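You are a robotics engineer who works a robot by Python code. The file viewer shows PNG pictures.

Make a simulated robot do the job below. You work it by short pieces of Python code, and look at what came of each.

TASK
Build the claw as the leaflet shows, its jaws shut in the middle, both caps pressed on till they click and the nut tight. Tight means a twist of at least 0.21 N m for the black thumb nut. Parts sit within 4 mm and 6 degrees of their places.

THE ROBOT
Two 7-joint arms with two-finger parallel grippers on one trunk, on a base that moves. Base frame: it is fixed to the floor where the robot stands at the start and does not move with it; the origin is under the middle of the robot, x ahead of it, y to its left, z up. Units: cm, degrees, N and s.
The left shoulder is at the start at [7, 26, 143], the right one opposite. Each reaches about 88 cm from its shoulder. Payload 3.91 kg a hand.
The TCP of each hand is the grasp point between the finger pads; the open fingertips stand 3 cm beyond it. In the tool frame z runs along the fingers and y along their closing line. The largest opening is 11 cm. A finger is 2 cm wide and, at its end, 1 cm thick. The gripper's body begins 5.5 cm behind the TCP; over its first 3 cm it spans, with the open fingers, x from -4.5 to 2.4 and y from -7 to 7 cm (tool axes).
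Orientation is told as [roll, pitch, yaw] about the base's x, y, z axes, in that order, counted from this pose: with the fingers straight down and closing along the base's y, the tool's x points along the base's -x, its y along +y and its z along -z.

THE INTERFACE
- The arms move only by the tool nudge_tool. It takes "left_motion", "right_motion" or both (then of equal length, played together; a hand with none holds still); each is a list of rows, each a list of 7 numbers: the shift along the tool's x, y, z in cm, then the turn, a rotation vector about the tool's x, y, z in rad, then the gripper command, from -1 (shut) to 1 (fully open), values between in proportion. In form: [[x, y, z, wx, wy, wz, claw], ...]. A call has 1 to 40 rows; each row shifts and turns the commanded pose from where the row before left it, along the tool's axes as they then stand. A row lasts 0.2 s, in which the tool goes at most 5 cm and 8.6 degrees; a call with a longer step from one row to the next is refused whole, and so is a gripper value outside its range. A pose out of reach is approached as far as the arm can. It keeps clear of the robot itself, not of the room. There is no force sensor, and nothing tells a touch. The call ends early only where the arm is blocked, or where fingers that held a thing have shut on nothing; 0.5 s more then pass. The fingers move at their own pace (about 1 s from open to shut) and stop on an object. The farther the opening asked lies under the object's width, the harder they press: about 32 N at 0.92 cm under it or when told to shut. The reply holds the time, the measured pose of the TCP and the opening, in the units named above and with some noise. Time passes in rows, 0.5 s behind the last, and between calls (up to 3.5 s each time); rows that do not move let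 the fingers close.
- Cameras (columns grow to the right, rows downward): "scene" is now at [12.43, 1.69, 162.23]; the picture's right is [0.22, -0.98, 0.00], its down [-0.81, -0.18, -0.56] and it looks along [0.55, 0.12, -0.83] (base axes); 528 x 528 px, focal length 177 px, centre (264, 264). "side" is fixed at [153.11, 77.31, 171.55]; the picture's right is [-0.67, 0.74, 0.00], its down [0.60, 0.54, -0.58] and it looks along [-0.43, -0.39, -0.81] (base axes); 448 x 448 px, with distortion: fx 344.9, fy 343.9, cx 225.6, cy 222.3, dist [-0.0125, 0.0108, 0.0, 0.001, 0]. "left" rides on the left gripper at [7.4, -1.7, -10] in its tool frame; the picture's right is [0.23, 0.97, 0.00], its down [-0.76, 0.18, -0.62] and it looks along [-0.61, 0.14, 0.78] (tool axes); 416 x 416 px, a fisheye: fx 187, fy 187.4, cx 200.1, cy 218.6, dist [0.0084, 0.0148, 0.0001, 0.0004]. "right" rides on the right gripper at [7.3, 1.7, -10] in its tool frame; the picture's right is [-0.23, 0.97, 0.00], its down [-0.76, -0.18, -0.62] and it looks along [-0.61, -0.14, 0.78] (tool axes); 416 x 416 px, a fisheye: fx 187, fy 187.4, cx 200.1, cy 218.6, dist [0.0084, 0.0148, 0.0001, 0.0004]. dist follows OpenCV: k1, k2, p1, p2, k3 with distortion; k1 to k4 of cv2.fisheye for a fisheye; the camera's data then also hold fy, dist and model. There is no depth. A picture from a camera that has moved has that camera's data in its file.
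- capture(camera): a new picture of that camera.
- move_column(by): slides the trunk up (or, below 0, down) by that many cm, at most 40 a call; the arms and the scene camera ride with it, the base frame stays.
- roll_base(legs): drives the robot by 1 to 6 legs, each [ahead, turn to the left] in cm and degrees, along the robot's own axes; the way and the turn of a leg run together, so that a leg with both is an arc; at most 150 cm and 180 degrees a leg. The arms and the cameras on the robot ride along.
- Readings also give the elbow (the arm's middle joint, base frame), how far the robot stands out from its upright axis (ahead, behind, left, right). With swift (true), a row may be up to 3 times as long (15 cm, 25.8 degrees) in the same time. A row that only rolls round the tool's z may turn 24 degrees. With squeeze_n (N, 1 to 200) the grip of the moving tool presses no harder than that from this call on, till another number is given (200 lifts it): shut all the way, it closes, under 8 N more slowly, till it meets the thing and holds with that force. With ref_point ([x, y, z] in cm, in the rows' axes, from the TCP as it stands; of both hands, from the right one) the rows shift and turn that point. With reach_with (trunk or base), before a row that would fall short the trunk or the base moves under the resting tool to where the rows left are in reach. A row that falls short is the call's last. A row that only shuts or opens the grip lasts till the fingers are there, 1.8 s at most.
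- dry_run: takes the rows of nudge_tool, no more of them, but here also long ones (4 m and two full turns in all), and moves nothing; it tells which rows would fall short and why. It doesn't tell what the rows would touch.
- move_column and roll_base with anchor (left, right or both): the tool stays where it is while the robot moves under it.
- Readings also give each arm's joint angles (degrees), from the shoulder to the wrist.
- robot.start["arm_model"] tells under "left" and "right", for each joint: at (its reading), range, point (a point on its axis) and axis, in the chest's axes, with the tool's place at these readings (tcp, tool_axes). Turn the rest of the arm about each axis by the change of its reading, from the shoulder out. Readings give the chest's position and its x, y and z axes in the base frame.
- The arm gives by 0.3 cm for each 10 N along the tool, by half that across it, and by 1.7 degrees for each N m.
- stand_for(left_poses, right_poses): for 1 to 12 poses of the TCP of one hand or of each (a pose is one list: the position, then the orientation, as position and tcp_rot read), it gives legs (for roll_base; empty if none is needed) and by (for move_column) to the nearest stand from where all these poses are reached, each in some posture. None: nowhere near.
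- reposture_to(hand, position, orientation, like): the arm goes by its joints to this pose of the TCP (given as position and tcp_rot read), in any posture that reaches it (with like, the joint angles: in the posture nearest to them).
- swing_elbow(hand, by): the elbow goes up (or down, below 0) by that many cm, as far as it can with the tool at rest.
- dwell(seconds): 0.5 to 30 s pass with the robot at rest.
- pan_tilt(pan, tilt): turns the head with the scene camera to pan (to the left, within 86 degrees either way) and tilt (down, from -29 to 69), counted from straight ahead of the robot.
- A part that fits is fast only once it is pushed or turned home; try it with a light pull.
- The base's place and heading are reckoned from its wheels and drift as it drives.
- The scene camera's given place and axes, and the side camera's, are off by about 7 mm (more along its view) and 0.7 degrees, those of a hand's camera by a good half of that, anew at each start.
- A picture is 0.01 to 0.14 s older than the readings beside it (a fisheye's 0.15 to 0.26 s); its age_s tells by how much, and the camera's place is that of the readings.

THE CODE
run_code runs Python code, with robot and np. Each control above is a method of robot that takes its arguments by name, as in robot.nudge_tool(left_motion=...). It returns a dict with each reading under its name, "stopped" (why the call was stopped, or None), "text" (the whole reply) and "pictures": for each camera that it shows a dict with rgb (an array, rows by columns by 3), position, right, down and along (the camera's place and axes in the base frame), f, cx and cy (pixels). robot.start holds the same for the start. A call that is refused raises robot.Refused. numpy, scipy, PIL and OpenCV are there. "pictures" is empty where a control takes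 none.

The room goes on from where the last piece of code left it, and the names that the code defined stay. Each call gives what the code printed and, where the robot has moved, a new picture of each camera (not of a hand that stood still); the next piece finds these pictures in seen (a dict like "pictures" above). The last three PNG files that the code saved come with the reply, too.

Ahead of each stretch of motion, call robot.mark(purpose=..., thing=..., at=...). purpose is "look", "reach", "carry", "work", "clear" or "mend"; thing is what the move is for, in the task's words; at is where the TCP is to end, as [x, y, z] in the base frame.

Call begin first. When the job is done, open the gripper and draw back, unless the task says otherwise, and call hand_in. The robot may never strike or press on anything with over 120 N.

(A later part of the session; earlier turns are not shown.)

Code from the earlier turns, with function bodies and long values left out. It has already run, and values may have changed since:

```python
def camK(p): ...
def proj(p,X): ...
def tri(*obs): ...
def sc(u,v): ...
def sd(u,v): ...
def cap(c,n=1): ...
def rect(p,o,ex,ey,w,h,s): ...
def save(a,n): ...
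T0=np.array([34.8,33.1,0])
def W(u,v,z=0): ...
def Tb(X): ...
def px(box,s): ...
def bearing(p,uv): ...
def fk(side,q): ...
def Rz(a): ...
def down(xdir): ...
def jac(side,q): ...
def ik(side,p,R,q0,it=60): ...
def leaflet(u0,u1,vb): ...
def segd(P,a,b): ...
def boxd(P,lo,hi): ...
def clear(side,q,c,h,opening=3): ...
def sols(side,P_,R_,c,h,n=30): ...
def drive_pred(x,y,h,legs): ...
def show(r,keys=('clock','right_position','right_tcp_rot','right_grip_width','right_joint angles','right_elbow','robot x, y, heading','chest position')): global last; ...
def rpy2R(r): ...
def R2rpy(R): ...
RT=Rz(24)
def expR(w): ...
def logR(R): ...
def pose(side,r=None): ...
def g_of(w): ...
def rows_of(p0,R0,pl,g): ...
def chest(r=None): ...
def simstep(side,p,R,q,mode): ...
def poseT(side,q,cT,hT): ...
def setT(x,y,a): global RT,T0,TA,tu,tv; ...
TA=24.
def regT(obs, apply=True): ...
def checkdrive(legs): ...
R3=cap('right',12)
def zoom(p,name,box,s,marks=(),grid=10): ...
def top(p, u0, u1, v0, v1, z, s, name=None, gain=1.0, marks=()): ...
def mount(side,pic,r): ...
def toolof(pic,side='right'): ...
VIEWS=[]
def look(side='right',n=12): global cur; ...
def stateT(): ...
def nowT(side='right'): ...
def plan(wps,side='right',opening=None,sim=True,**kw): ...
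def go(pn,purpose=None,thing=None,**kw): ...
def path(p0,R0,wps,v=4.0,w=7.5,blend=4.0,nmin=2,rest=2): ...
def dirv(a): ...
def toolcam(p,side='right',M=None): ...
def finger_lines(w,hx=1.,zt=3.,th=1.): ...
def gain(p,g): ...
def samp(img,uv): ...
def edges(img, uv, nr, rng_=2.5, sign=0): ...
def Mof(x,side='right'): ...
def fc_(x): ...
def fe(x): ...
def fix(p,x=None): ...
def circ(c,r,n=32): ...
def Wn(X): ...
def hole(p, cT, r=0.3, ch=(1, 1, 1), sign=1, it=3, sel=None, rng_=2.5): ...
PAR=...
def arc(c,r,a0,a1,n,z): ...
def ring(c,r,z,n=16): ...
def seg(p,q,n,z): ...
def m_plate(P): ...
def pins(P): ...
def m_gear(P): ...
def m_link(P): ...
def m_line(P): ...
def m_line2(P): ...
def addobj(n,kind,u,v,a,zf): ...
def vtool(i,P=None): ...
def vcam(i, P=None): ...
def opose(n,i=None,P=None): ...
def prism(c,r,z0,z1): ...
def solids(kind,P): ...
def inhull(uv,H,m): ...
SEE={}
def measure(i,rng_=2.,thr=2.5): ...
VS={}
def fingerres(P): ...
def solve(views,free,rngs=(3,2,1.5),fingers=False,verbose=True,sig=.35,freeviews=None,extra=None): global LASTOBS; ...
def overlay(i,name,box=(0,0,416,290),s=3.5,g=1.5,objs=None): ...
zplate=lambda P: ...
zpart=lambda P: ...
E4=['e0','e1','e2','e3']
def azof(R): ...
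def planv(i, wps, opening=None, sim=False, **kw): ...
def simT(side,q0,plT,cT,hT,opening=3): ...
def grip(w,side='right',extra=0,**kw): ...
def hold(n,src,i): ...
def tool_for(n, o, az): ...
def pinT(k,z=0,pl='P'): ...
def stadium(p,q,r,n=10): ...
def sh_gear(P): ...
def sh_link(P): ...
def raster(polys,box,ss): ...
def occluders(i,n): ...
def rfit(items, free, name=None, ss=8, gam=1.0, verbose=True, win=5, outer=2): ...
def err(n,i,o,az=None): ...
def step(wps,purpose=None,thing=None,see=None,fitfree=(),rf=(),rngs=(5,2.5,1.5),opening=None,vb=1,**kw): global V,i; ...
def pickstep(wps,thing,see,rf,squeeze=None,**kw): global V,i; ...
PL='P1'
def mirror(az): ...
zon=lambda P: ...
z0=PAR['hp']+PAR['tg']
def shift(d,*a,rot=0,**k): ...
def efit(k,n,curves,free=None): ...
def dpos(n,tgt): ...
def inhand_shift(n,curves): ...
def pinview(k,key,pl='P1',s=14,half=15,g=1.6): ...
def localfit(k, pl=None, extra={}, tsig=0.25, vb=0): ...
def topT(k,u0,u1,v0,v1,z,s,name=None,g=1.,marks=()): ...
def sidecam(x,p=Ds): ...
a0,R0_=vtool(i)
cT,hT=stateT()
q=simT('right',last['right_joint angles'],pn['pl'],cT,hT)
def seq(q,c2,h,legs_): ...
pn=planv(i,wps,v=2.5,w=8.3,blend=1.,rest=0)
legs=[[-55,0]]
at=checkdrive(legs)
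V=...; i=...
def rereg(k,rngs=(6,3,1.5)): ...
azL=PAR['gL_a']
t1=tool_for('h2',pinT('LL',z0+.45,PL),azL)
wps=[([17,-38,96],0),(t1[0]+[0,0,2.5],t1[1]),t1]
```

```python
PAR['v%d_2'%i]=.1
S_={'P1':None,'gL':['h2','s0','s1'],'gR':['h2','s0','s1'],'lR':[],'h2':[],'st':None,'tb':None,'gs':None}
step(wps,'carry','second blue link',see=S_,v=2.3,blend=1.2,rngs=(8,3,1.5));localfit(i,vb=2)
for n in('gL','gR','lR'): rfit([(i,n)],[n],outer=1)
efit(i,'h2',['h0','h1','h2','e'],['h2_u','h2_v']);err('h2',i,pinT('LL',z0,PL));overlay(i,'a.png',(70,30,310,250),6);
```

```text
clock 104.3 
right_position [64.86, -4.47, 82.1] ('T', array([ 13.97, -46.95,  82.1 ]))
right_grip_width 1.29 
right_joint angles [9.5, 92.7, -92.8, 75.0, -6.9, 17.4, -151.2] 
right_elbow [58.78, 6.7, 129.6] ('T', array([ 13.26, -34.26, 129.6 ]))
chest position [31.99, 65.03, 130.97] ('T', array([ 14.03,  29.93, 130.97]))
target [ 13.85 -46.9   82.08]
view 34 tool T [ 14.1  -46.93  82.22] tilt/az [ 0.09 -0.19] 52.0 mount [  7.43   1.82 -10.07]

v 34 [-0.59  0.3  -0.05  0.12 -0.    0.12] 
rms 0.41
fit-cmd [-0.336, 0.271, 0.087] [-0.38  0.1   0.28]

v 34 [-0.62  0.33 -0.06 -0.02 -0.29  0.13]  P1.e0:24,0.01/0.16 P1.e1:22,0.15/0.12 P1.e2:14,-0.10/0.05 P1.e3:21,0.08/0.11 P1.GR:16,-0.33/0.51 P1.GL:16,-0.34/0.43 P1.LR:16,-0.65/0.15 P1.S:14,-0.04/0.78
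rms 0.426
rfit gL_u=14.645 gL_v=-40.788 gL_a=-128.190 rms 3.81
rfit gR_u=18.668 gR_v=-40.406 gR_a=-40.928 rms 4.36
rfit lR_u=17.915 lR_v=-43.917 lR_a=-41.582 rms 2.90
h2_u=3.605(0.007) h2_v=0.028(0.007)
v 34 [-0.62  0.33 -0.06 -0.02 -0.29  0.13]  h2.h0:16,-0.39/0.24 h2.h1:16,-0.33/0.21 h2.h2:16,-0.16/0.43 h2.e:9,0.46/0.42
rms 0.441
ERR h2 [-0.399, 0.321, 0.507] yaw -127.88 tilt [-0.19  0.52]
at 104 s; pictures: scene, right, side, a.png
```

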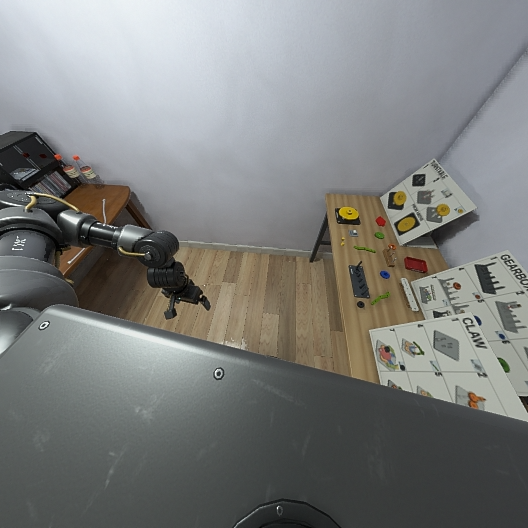

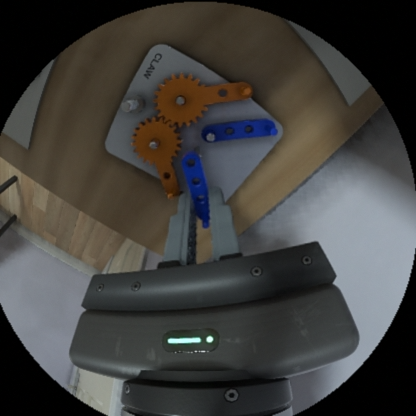

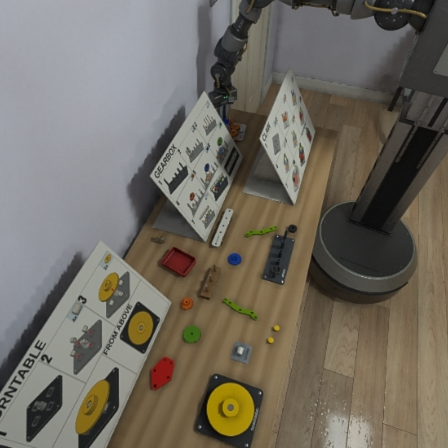

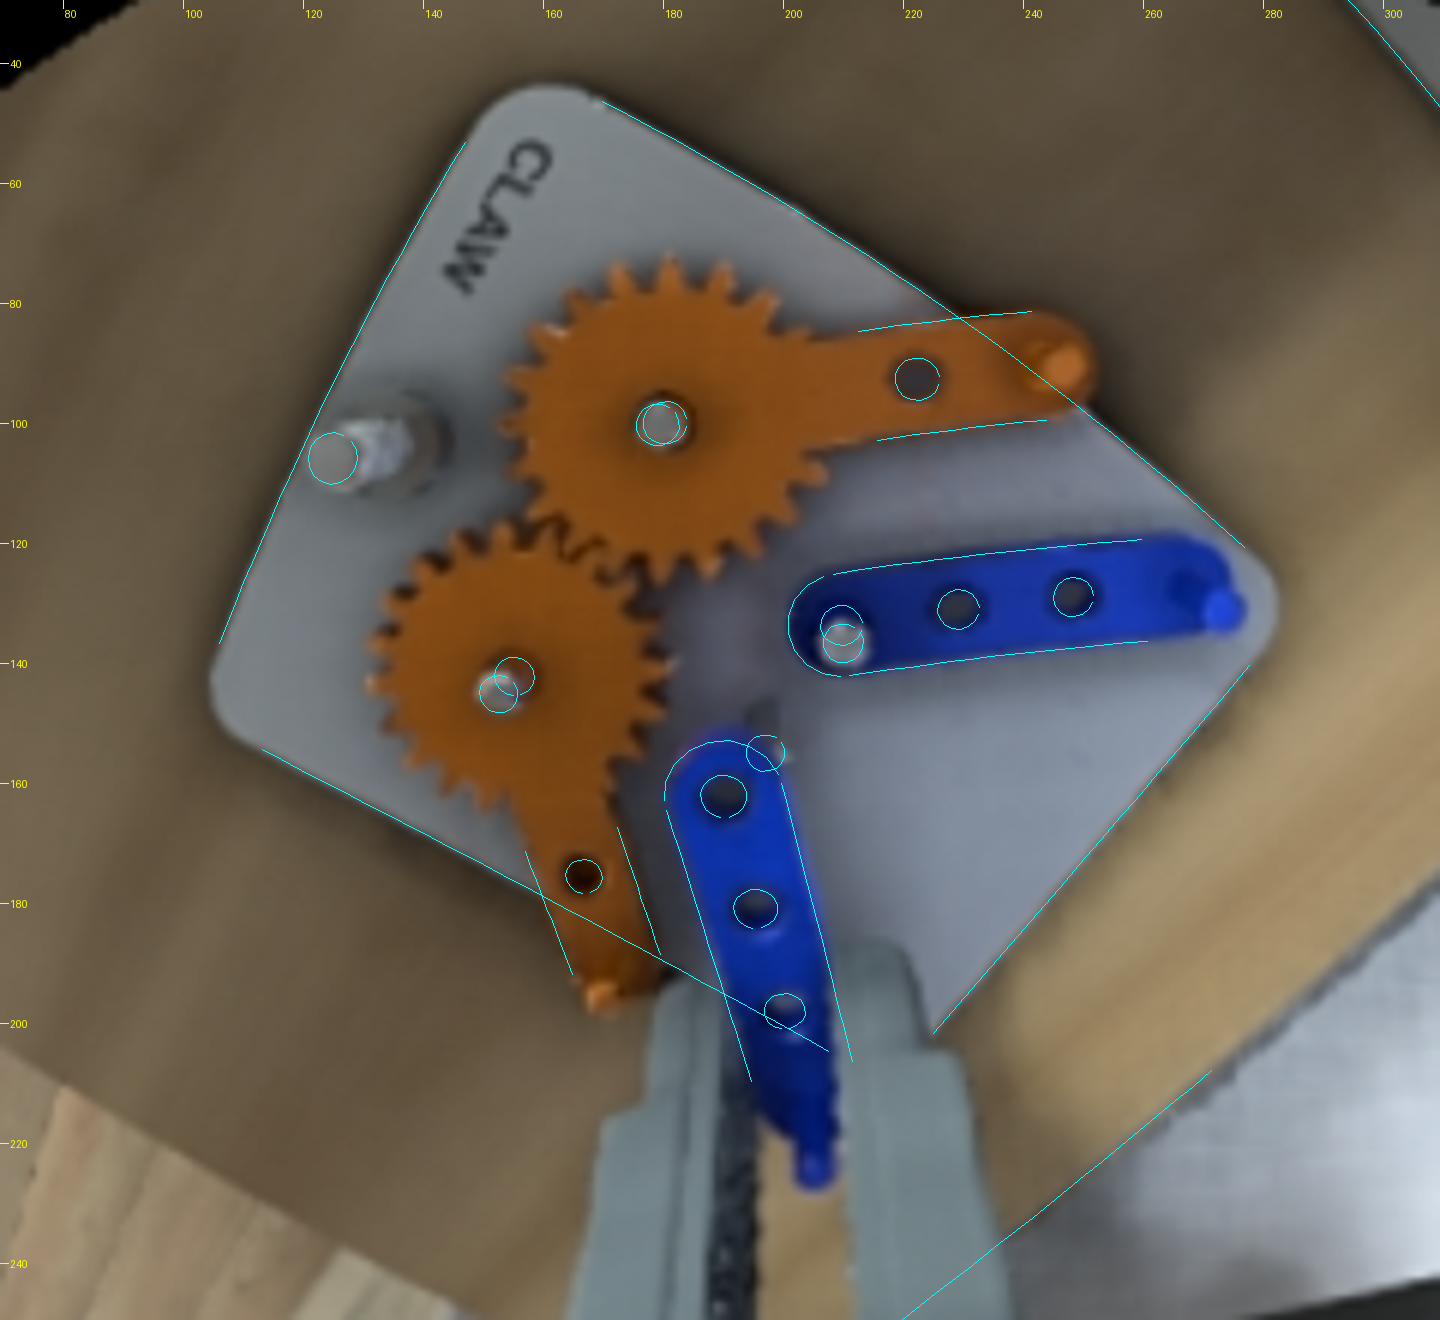

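```python
def retie(k):
    a,R=vtool(k);ab,Rb=toolof(VIEWS[k],VIEWS[k]['side']);t0=ab-RT@a;setT(t0[0],t0[1],TA)
retie(i);efit(i,'h2',['h0','h1','h2'],['h2_u','h2_v']);PAR['h2_v']=.02
def aim(n,tgt,bias=-.035): return opose(n,i)[0]-tgt-bias*vtool(i)[1][:,0]
def center(n,tgt,hs=(.22,.02),tol=.03,fit=None,**kw):
    fit=fit or localfit
    for h in list(hs)+[hs[-1]]:
        d=aim(n,tgt,**kw)
        if np.hypot(*d[:2])<tol and d[2]<hs[-1]+.09: break
        shift([-d[0],-d[1],min(0,h-d[2])],v=.3);fit(i);print('  aim',aim(n,tgt,**kw).round(3).tolist())
center('h2',pinT('LL',z0,PL))
```

```text
h2_u=3.618(0.008) h2_v=0.032(0.008)
v 34 [-0.62  0.33 -0.06 -0.02 -0.29  0.13]  h2.h0:16,-0.36/0.34 h2.h1:16,-0.33/0.16 h2.h2:16,-0.07/0.46
rms 0.368
clock 105.4 
right_position [65.41, -4.65, 81.83] ('T', array([ 13.78, -47.02,  81.83]))
right_grip_width 1.29 
right_joint angles [9.8, 91.9, -92.1, 73.4, -8.0, 18.2, -151.6] 
right_elbow [58.84, 6.67, 129.38] ('T', array([ 12.69, -33.98, 129.38]))
chest position [32.0, 65.03, 130.97] ('T', array([ 13.42,  30.25, 130.97]))
target [ 13.84 -46.96  81.87]
view 35 tool T [ 13.8  -46.89  81.96] tilt/az [ 0.04 -0.14] 52.0 mount [  7.45   1.68 -10.08]

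v 35 [ 0.15 -0.13 -0.06 -0.16  0.07 -0.  ] 
rms 0.429
fit-cmd [0.108, -0.066, 0.026] [-0.09  0.41 -0.13]
  aim [0.092, -0.059, 0.228]
clock 106.3 
right_position [65.34, -4.71, 81.74] ('T', array([ 13.69, -47.04,  81.74]))
right_grip_width 1.29 
right_joint angles [9.5, 91.7, -92.5, 73.2, -7.0, 18.2, -151.2] 
right_elbow [58.91, 6.46, 129.13] ('T', array([ 12.66, -34.2 , 129.13]))
chest position [32.0, 65.06, 130.98] ('T', array([ 13.44,  30.28, 130.98]))
target [ 13.85 -46.94  81.69]
view 36 tool T [ 13.65 -47.07  81.68] tilt/az [ 0.26 -0.26] 51.88 mount [ 7.31  1.71 -9.89]

v 36 [ 0.06  0.14  0.06 -0.02  0.07 -0.07] 
rms 0.394
fit-cmd [-0.132, 0.005, 0.038] [ 0.18 -0.08 -0.17]
  aim [-0.139, 0.025, 0.076]
clock 107.2 
right_position [65.36, -4.66, 81.5] ('T', array([ 13.73, -47.01,  81.5 ]))
right_grip_width 1.29 
right_joint angles [9.6, 91.5, -92.3, 72.9, -7.6, 18.4, -151.5] 
right_elbow [58.65, 6.91, 128.35] ('T', array([ 12.62, -33.68, 128.35]))
chest position [31.97, 65.08, 130.97] ('T', array([ 13.42,  30.31, 130.97]))
target [ 13.82 -46.93  81.68]
view 37 tool T [ 13.95 -47.    81.56] tilt/az [ 0.11 -0.04] 52.03 mount [  7.5    1.89 -10.01]

v 37 [-0.12  0.07  0.07 -0.01  0.09  0.04] 
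rms 0.419
fit-cmd [0.014, 0.006, -0.051] [0.38 0.44 0.29]
  aim [-0.048, 0.051, -0.025]
at 107 s; pictures: scene, right, side
```

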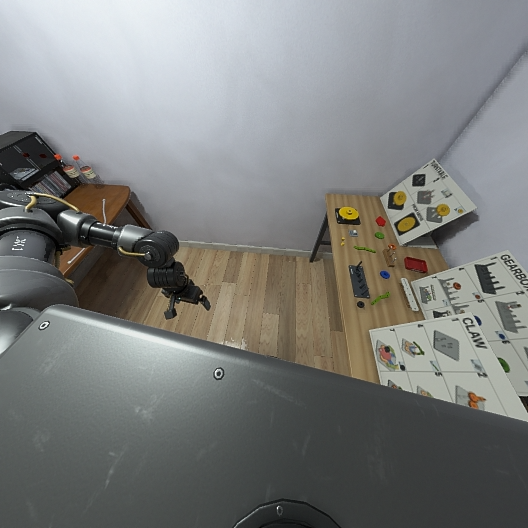

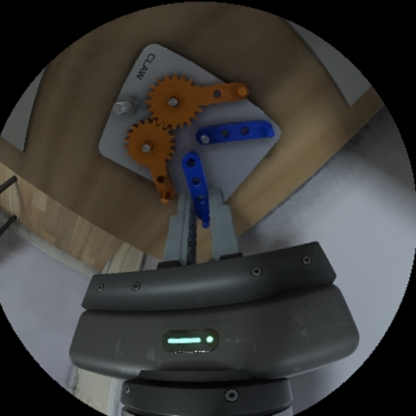

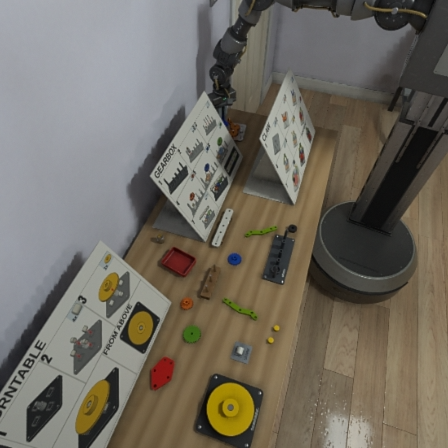

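```python
def relook(fit=True):
    global i,V
    j=i;V=look(VIEWS[j]['side'],16);i=len(VIEWS)-1;SEE[i]=dict(SEE[j]);a,R=vtool(i);a1,R1_=vtool(j);d=np.r_[a1-a,np.degrees(logR(R1_@R.T))]
    for k in range(6): PAR['v%d_%d'%(i,k)]=d[k]
    if fit: localfit(i)
for _ in range(2):
    show(robot.dwell(seconds=.5),('clock',));relook();print('  aim',aim('h2',pinT('LL',z0,PL)).round(3).tolist())
```

```text
clock 107.7 
view 38 tool T [ 13.96 -47.02  81.57] tilt/az [ 0.13 -0.07] 52.02 mount [  7.48   1.88 -10.03]
  aim [-0.025, 0.032, -0.024]
clock 108.2 
view 39 tool T [ 13.97 -47.04  81.58] tilt/az [ 0.13 -0.09] 52.01 mount [  7.48   1.91 -10.03]
  aim [-0.008, 0.009, -0.018]
at 108 s; pictures: scene, side
```

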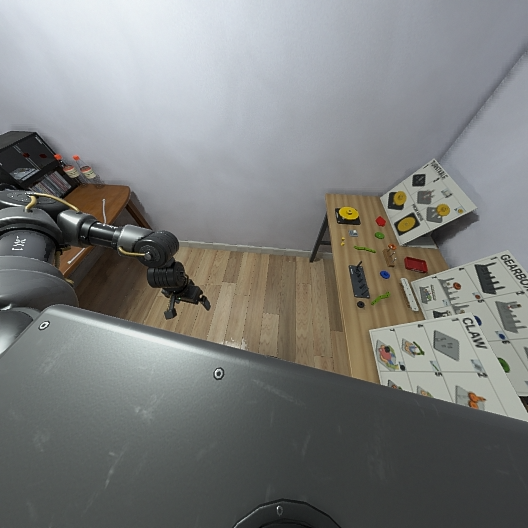

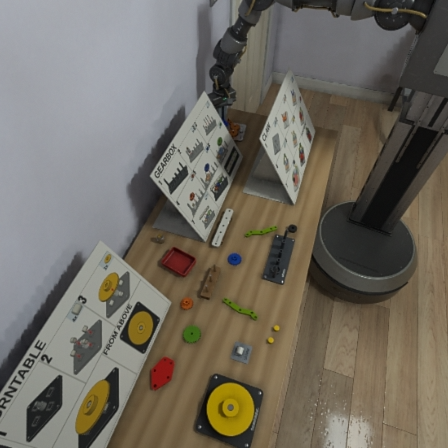

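```python
shift([-.005,.005,-.36],v=.18);localfit(i);d=aim('h2',pinT('LL',z0,PL));print('aim',d)
if d[2]<-.24:
    shift([-d[0]*.5,-d[1]*.5,-.35],v=.18);localfit(i);d=aim('h2',pinT('LL',z0,PL));print('aim',d)
    if d[2]<-.5:
        d=aim('h2',pinT('LL',PAR['tg']+.08,PL));shift([-d[0]*.5,-d[1]*.5,-d[2]],v=.35);localfit(i);err('h2',i,pinT('LL',PAR['tg'],PL))
zoom(gain(V,1.5),'a.png',(80,50,300,240),6);
```

```text
clock 109.3 
right_position [65.4, -4.68, 81.48] ('T', array([ 13.76, -47.04,  81.48]))
right_grip_width 1.29 
right_joint angles [9.6, 91.3, -92.3, 72.4, -7.5, 18.9, -151.5] 
right_elbow [58.7, 6.77, 128.94] ('T', array([ 12.6 , -33.83, 128.94]))
chest position [31.74, 65.19, 130.89] ('T', array([ 13.26,  30.51, 130.89]))
target [ 13.83 -46.94  81.28]
view 40 tool T [ 13.83 -46.98  81.63] tilt/az [ 0.28 -0.05] 52.04 mount [  7.44   1.73 -10.1 ]

v 40 [ 0.04  0.01 -0.    0.    0.12  0.03] 
rms 0.413
fit-cmd [0.042, -0.031, 0.344] [0.19 0.15 0.01]
aim [ 0.   -0.   -0.03]
at 109 s; pictures: scene, side, a.png
```

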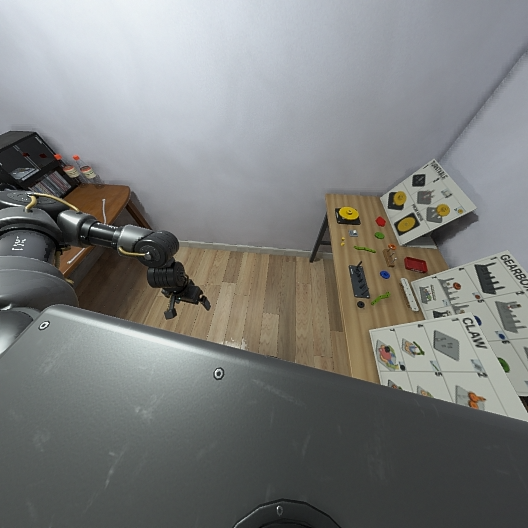

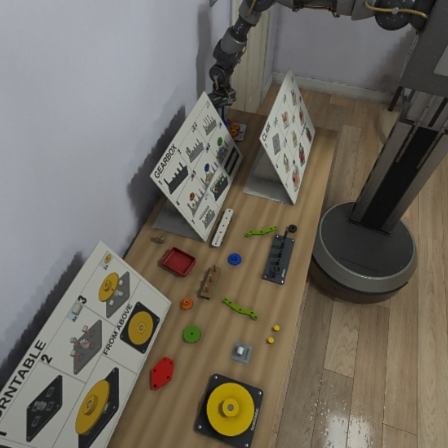

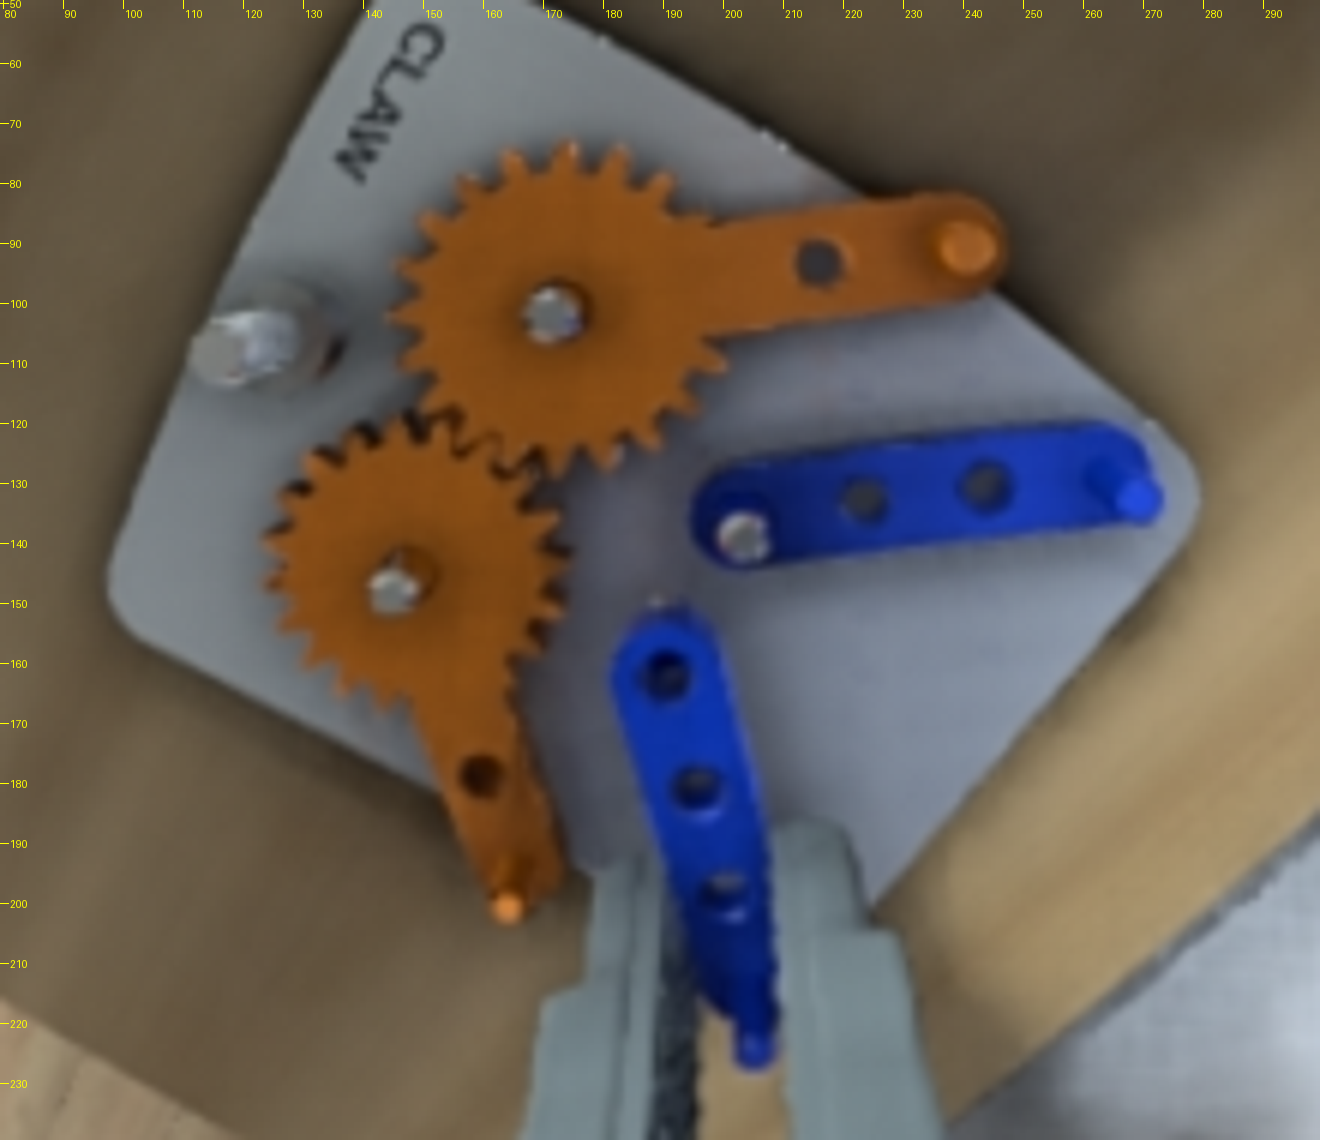

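```python
def closeup(k,n,key,s=12,g=1.8,box=(172,138,212,178),draw=True):
    c=vcam(k);o=pinT(key,0,PL);h=opose(n,k)[0]
    mk=[proj(c,arc(o,.25,0,360,25,o[2])[0]),proj(c,arc(o,.25,0,360,25,o[2]+PAR['hp'])[0]),proj(c,arc(h,.33,0,360,25,h[2])[0]),proj(c,arc(h,.72,0,360,25,h[2])[0])]
    return zoom(gain(c,g),None,box,s,mk if draw else [],10)
it=[(21,'hl','LR'),(25,'hl','LR'),(39,'h2','LL'),(40,'h2','LL')]
save(np.vstack([np.hstack([closeup(*a,s=9.5,draw=d) for a in it]) for d in(0,1)]),'a.png')
save(np.vstack([np.hstack([pinview(k,key,'P1',9) for key in('LR','GL','GR','S')]) for k in(34,39,40)]),'b.png')
for k in(39,40):
    sv=dict(PAR)
    for n,key in(('gL','GL'),('gR','GR'),('lR','LR')): rfit([(k,n)],[n],outer=1,verbose=0);err(n,k,pinT(key,.85,PL))
    PAR.update(sv)
```

```text
ERR gL [-0.012, -0.005, -0.003] yaw -128.43 tilt [0. 0.]
ERR gR [-0.01, -0.004, -0.003] yaw -41.11 tilt [0. 0.]
ERR lR [0.033, -0.009, -0.003] yaw -41.82 tilt [0. 0.]
ERR gL [-0.011, -0.01, -0.003] yaw -128.29 tilt [0. 0.]
ERR gR [-0.005, -0.004, -0.003] yaw -41.05 tilt [0. 0.]
ERR lR [0.038, -0.006, -0.003] yaw -41.79 tilt [0. 0.]
at 109 s; pictures: a.png, b.png
```

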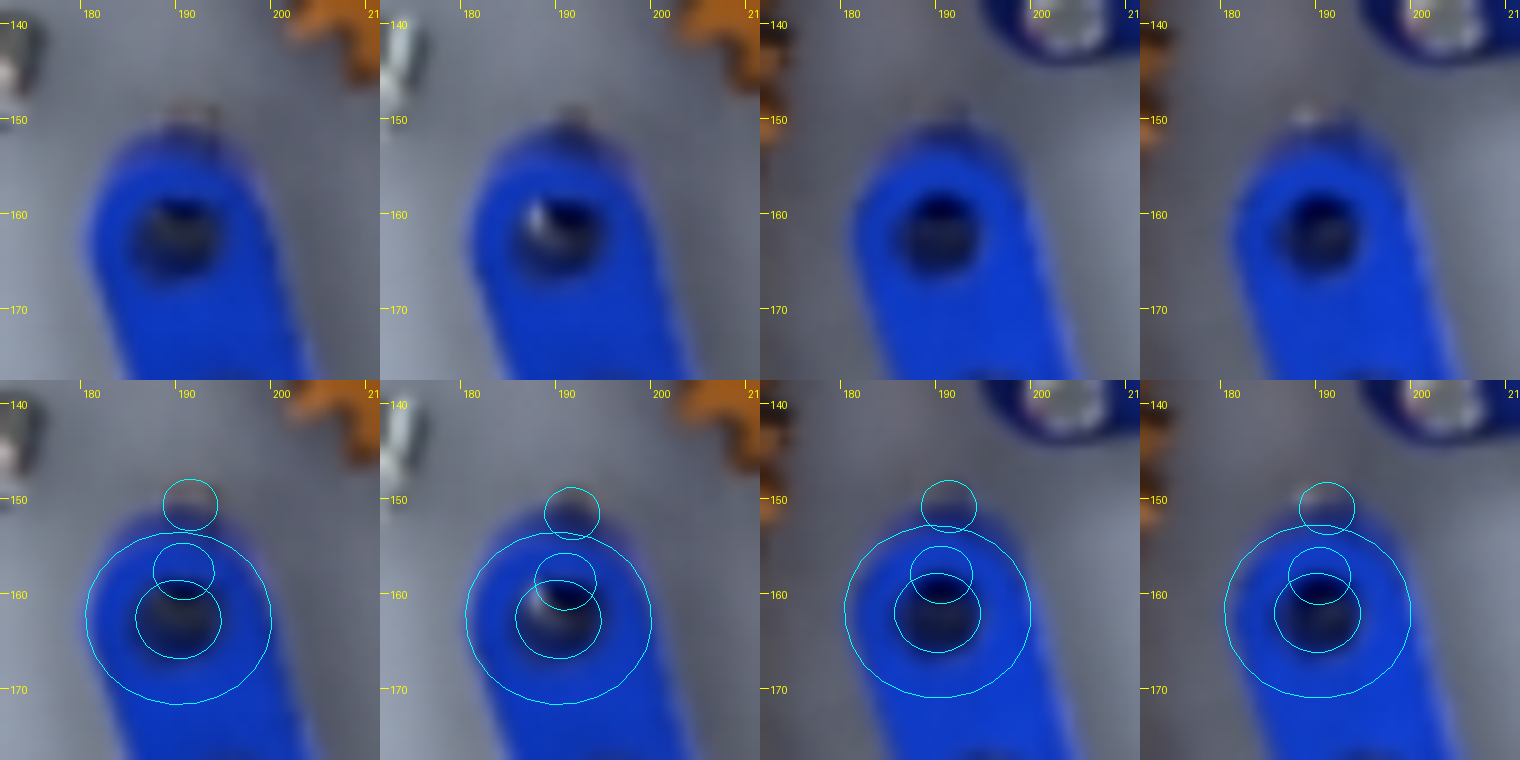

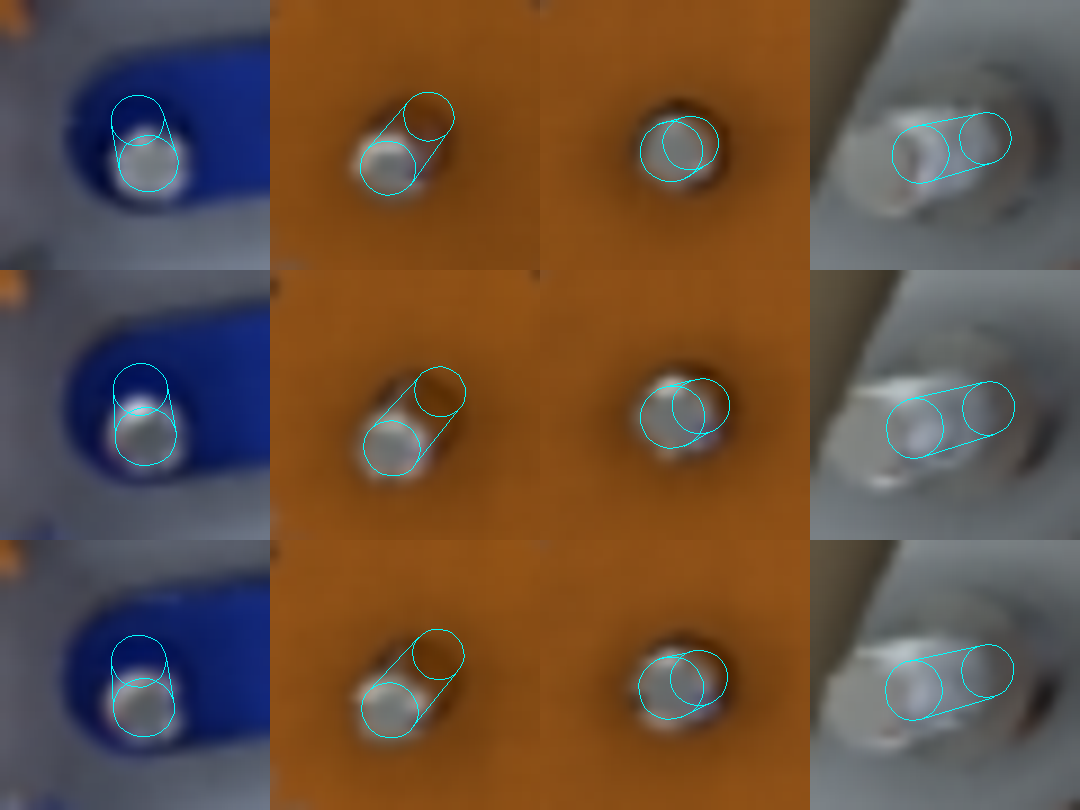

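```python
xt=vtool(i)[1][:,0]*[1,1,0];yt=vtool(i)[1][:,1]*[1,1,0]
shift([[0,0,.2],xt*.09+yt*.01+[0,0,.2]],'mend','second blue link',v=.1,blend=.01,rest=3);localfit(i);d=aim('h2',pinT('LL',z0,PL));print('aim',d.round(3).tolist(),d@xt,d@yt)
```

```text
clock 111.0 
right_position [65.44, -4.66, 81.59] ('T', array([ 13.8 , -47.04,  81.59]))
right_grip_width 1.29 
right_joint angles [9.7, 91.4, -92.1, 73.0, -7.9, 18.2, -151.6] 
right_elbow [58.75, 6.82, 128.79] ('T', array([ 12.67, -33.8 , 128.79]))
chest position [31.83, 65.08, 130.92] ('T', array([ 13.29,  30.37, 130.92]))
target [ 13.9  -46.9   81.81]
view 41 tool T [ 13.75 -46.95  81.59] tilt/az [-0.04 -0.15] 52.04 mount [ 7.41  1.63 -9.94]

v 41 [ 0.19  0.03  0.01 -0.05  0.06  0.09] 
rms 0.428
fit-cmd [0.035, -0.024, -0.216] [-0.11  0.6   0.05]
aim [0.056, 0.04, -0.077] 0.06640175052239707 0.019824977515196046
at 111 s; pictures: scene, side
```

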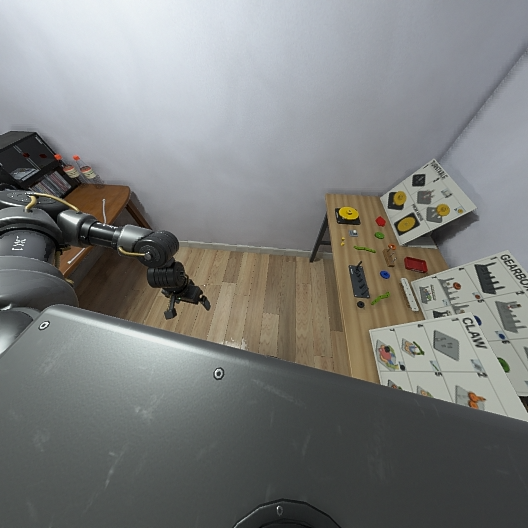

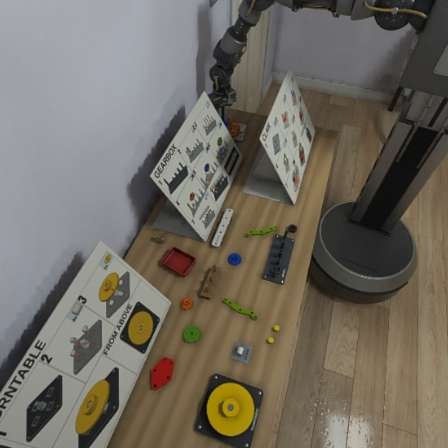

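```python
shift(xt*.01+[0,0,-.18],'carry','second blue link',v=.12);localfit(i);d=aim('h2',pinT('LL',z0,PL));print('aim',d.round(3).tolist(),d@xt,d@yt)
save(np.vstack([np.hstack([closeup(k,'h2','LL',s=9.5,draw=d) for k in(40,41,42)]) for d in(0,1)]),'a.png')
```

```text
clock 112.2 
right_position [65.39, -4.54, 81.29] ('T', array([ 13.81, -46.91,  81.29]))
right_grip_width 1.29 
right_joint angles [9.6, 91.0, -92.1, 72.7, -7.8, 17.9, -151.5] 
right_elbow [59.08, 6.63, 128.42] ('T', array([ 12.89, -34.12, 128.42]))
chest position [31.85, 65.07, 130.92] ('T', array([ 13.3 ,  30.35, 130.92]))
target [ 13.91 -46.91  81.4 ]
view 42 tool T [ 13.86 -46.72  81.29] tilt/az [ 0.09 -0.31] 52.03 mount [ 7.55  1.62 -9.95]

v 42 [ 0.08 -0.19 -0.05  0.19  0.15  0.12] 
rms 0.408
fit-cmd [0.031, 0.004, -0.16] [0.05 0.29 0.1 ]
aim [0.06, 0.066, -0.426] 0.08918770388356176 0.006760354219773651
at 112 s; pictures: scene, right, side, a.png
```

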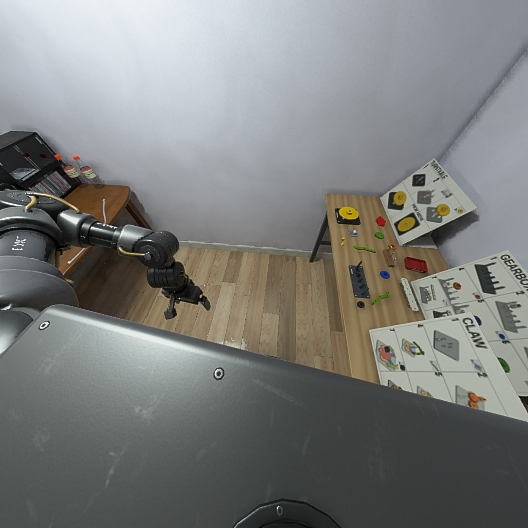

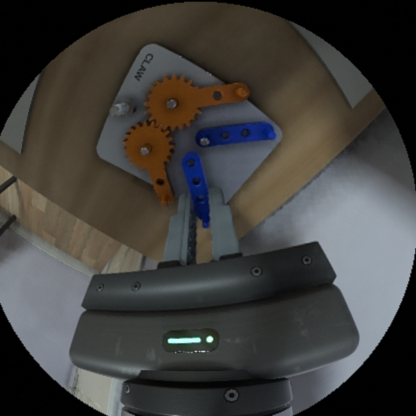

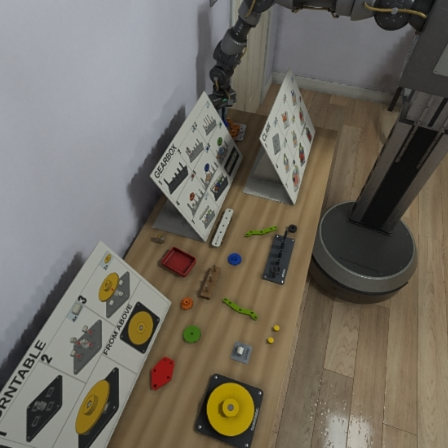

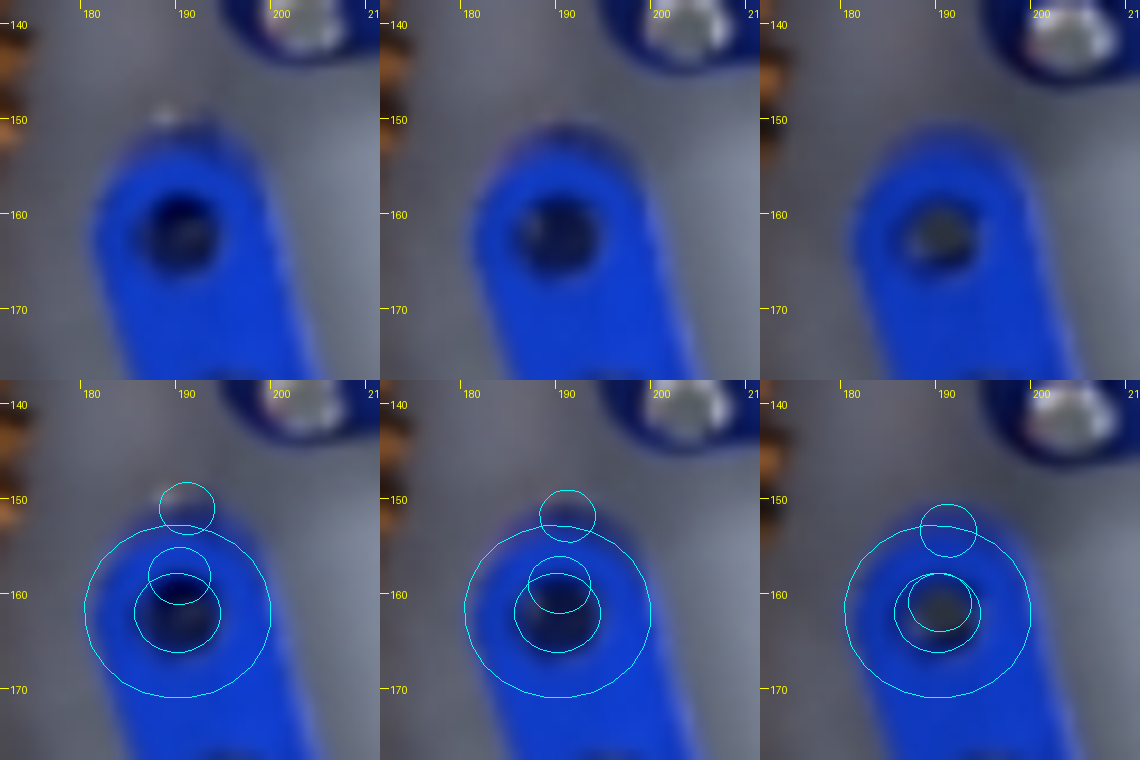

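```python
d=aim('h2',pinT('LL',PAR['tg']+.12,PL));o=opose('h2',i)[0]-[0,0,d[2]]-xt*.01
step([tool_for('h2',o,-128.3)],v=.35);localfit(i);err('h2',i,pinT('LL',PAR['tg'],PL))
zoom(gain(V,1.5),'a.png',(80,50,300,240),6);
topT(30,84,96,-24,-10,76.5,80,'b.png',1.3);
sv=(T0[0],T0[1],TA);setT(32.86,32.15,24.8);top(fix(R3),54,69,-24,-4,76.5,60,'c.png',1.3);setT(*sv)
```

```text
clock 113.9 
right_position [65.34, -4.63, 79.89] ('T', array([ 13.72, -46.97,  79.89]))
right_grip_width 1.29 
right_joint angles [9.2, 88.9, -92.3, 69.9, -7.2, 19.1, -150.9] 
right_elbow [59.02, 6.79, 127.09] ('T', array([ 12.9 , -33.95, 127.09]))
chest position [31.86, 65.07, 130.92] ('T', array([ 13.31,  30.35, 130.92]))
target [ 13.88 -46.9   79.94]
view 43 tool T [ 13.85 -47.01  79.92] tilt/az [0.25 0.17] 51.54 mount [  7.37   1.86 -10.  ]

v 43 [ 0.03  0.12  0.07 -0.32  0.06  0.03] 
rms 0.435
fit-cmd [-0.012, 0.015, 0.054] [-0.45 -0.   -0.13]
ERR h2 [0.023, 0.019, 0.146] yaw -128.46 tilt [-0.32  0.24]
at 114 s; pictures: scene, right, side, a.png, b.png, c.png
```

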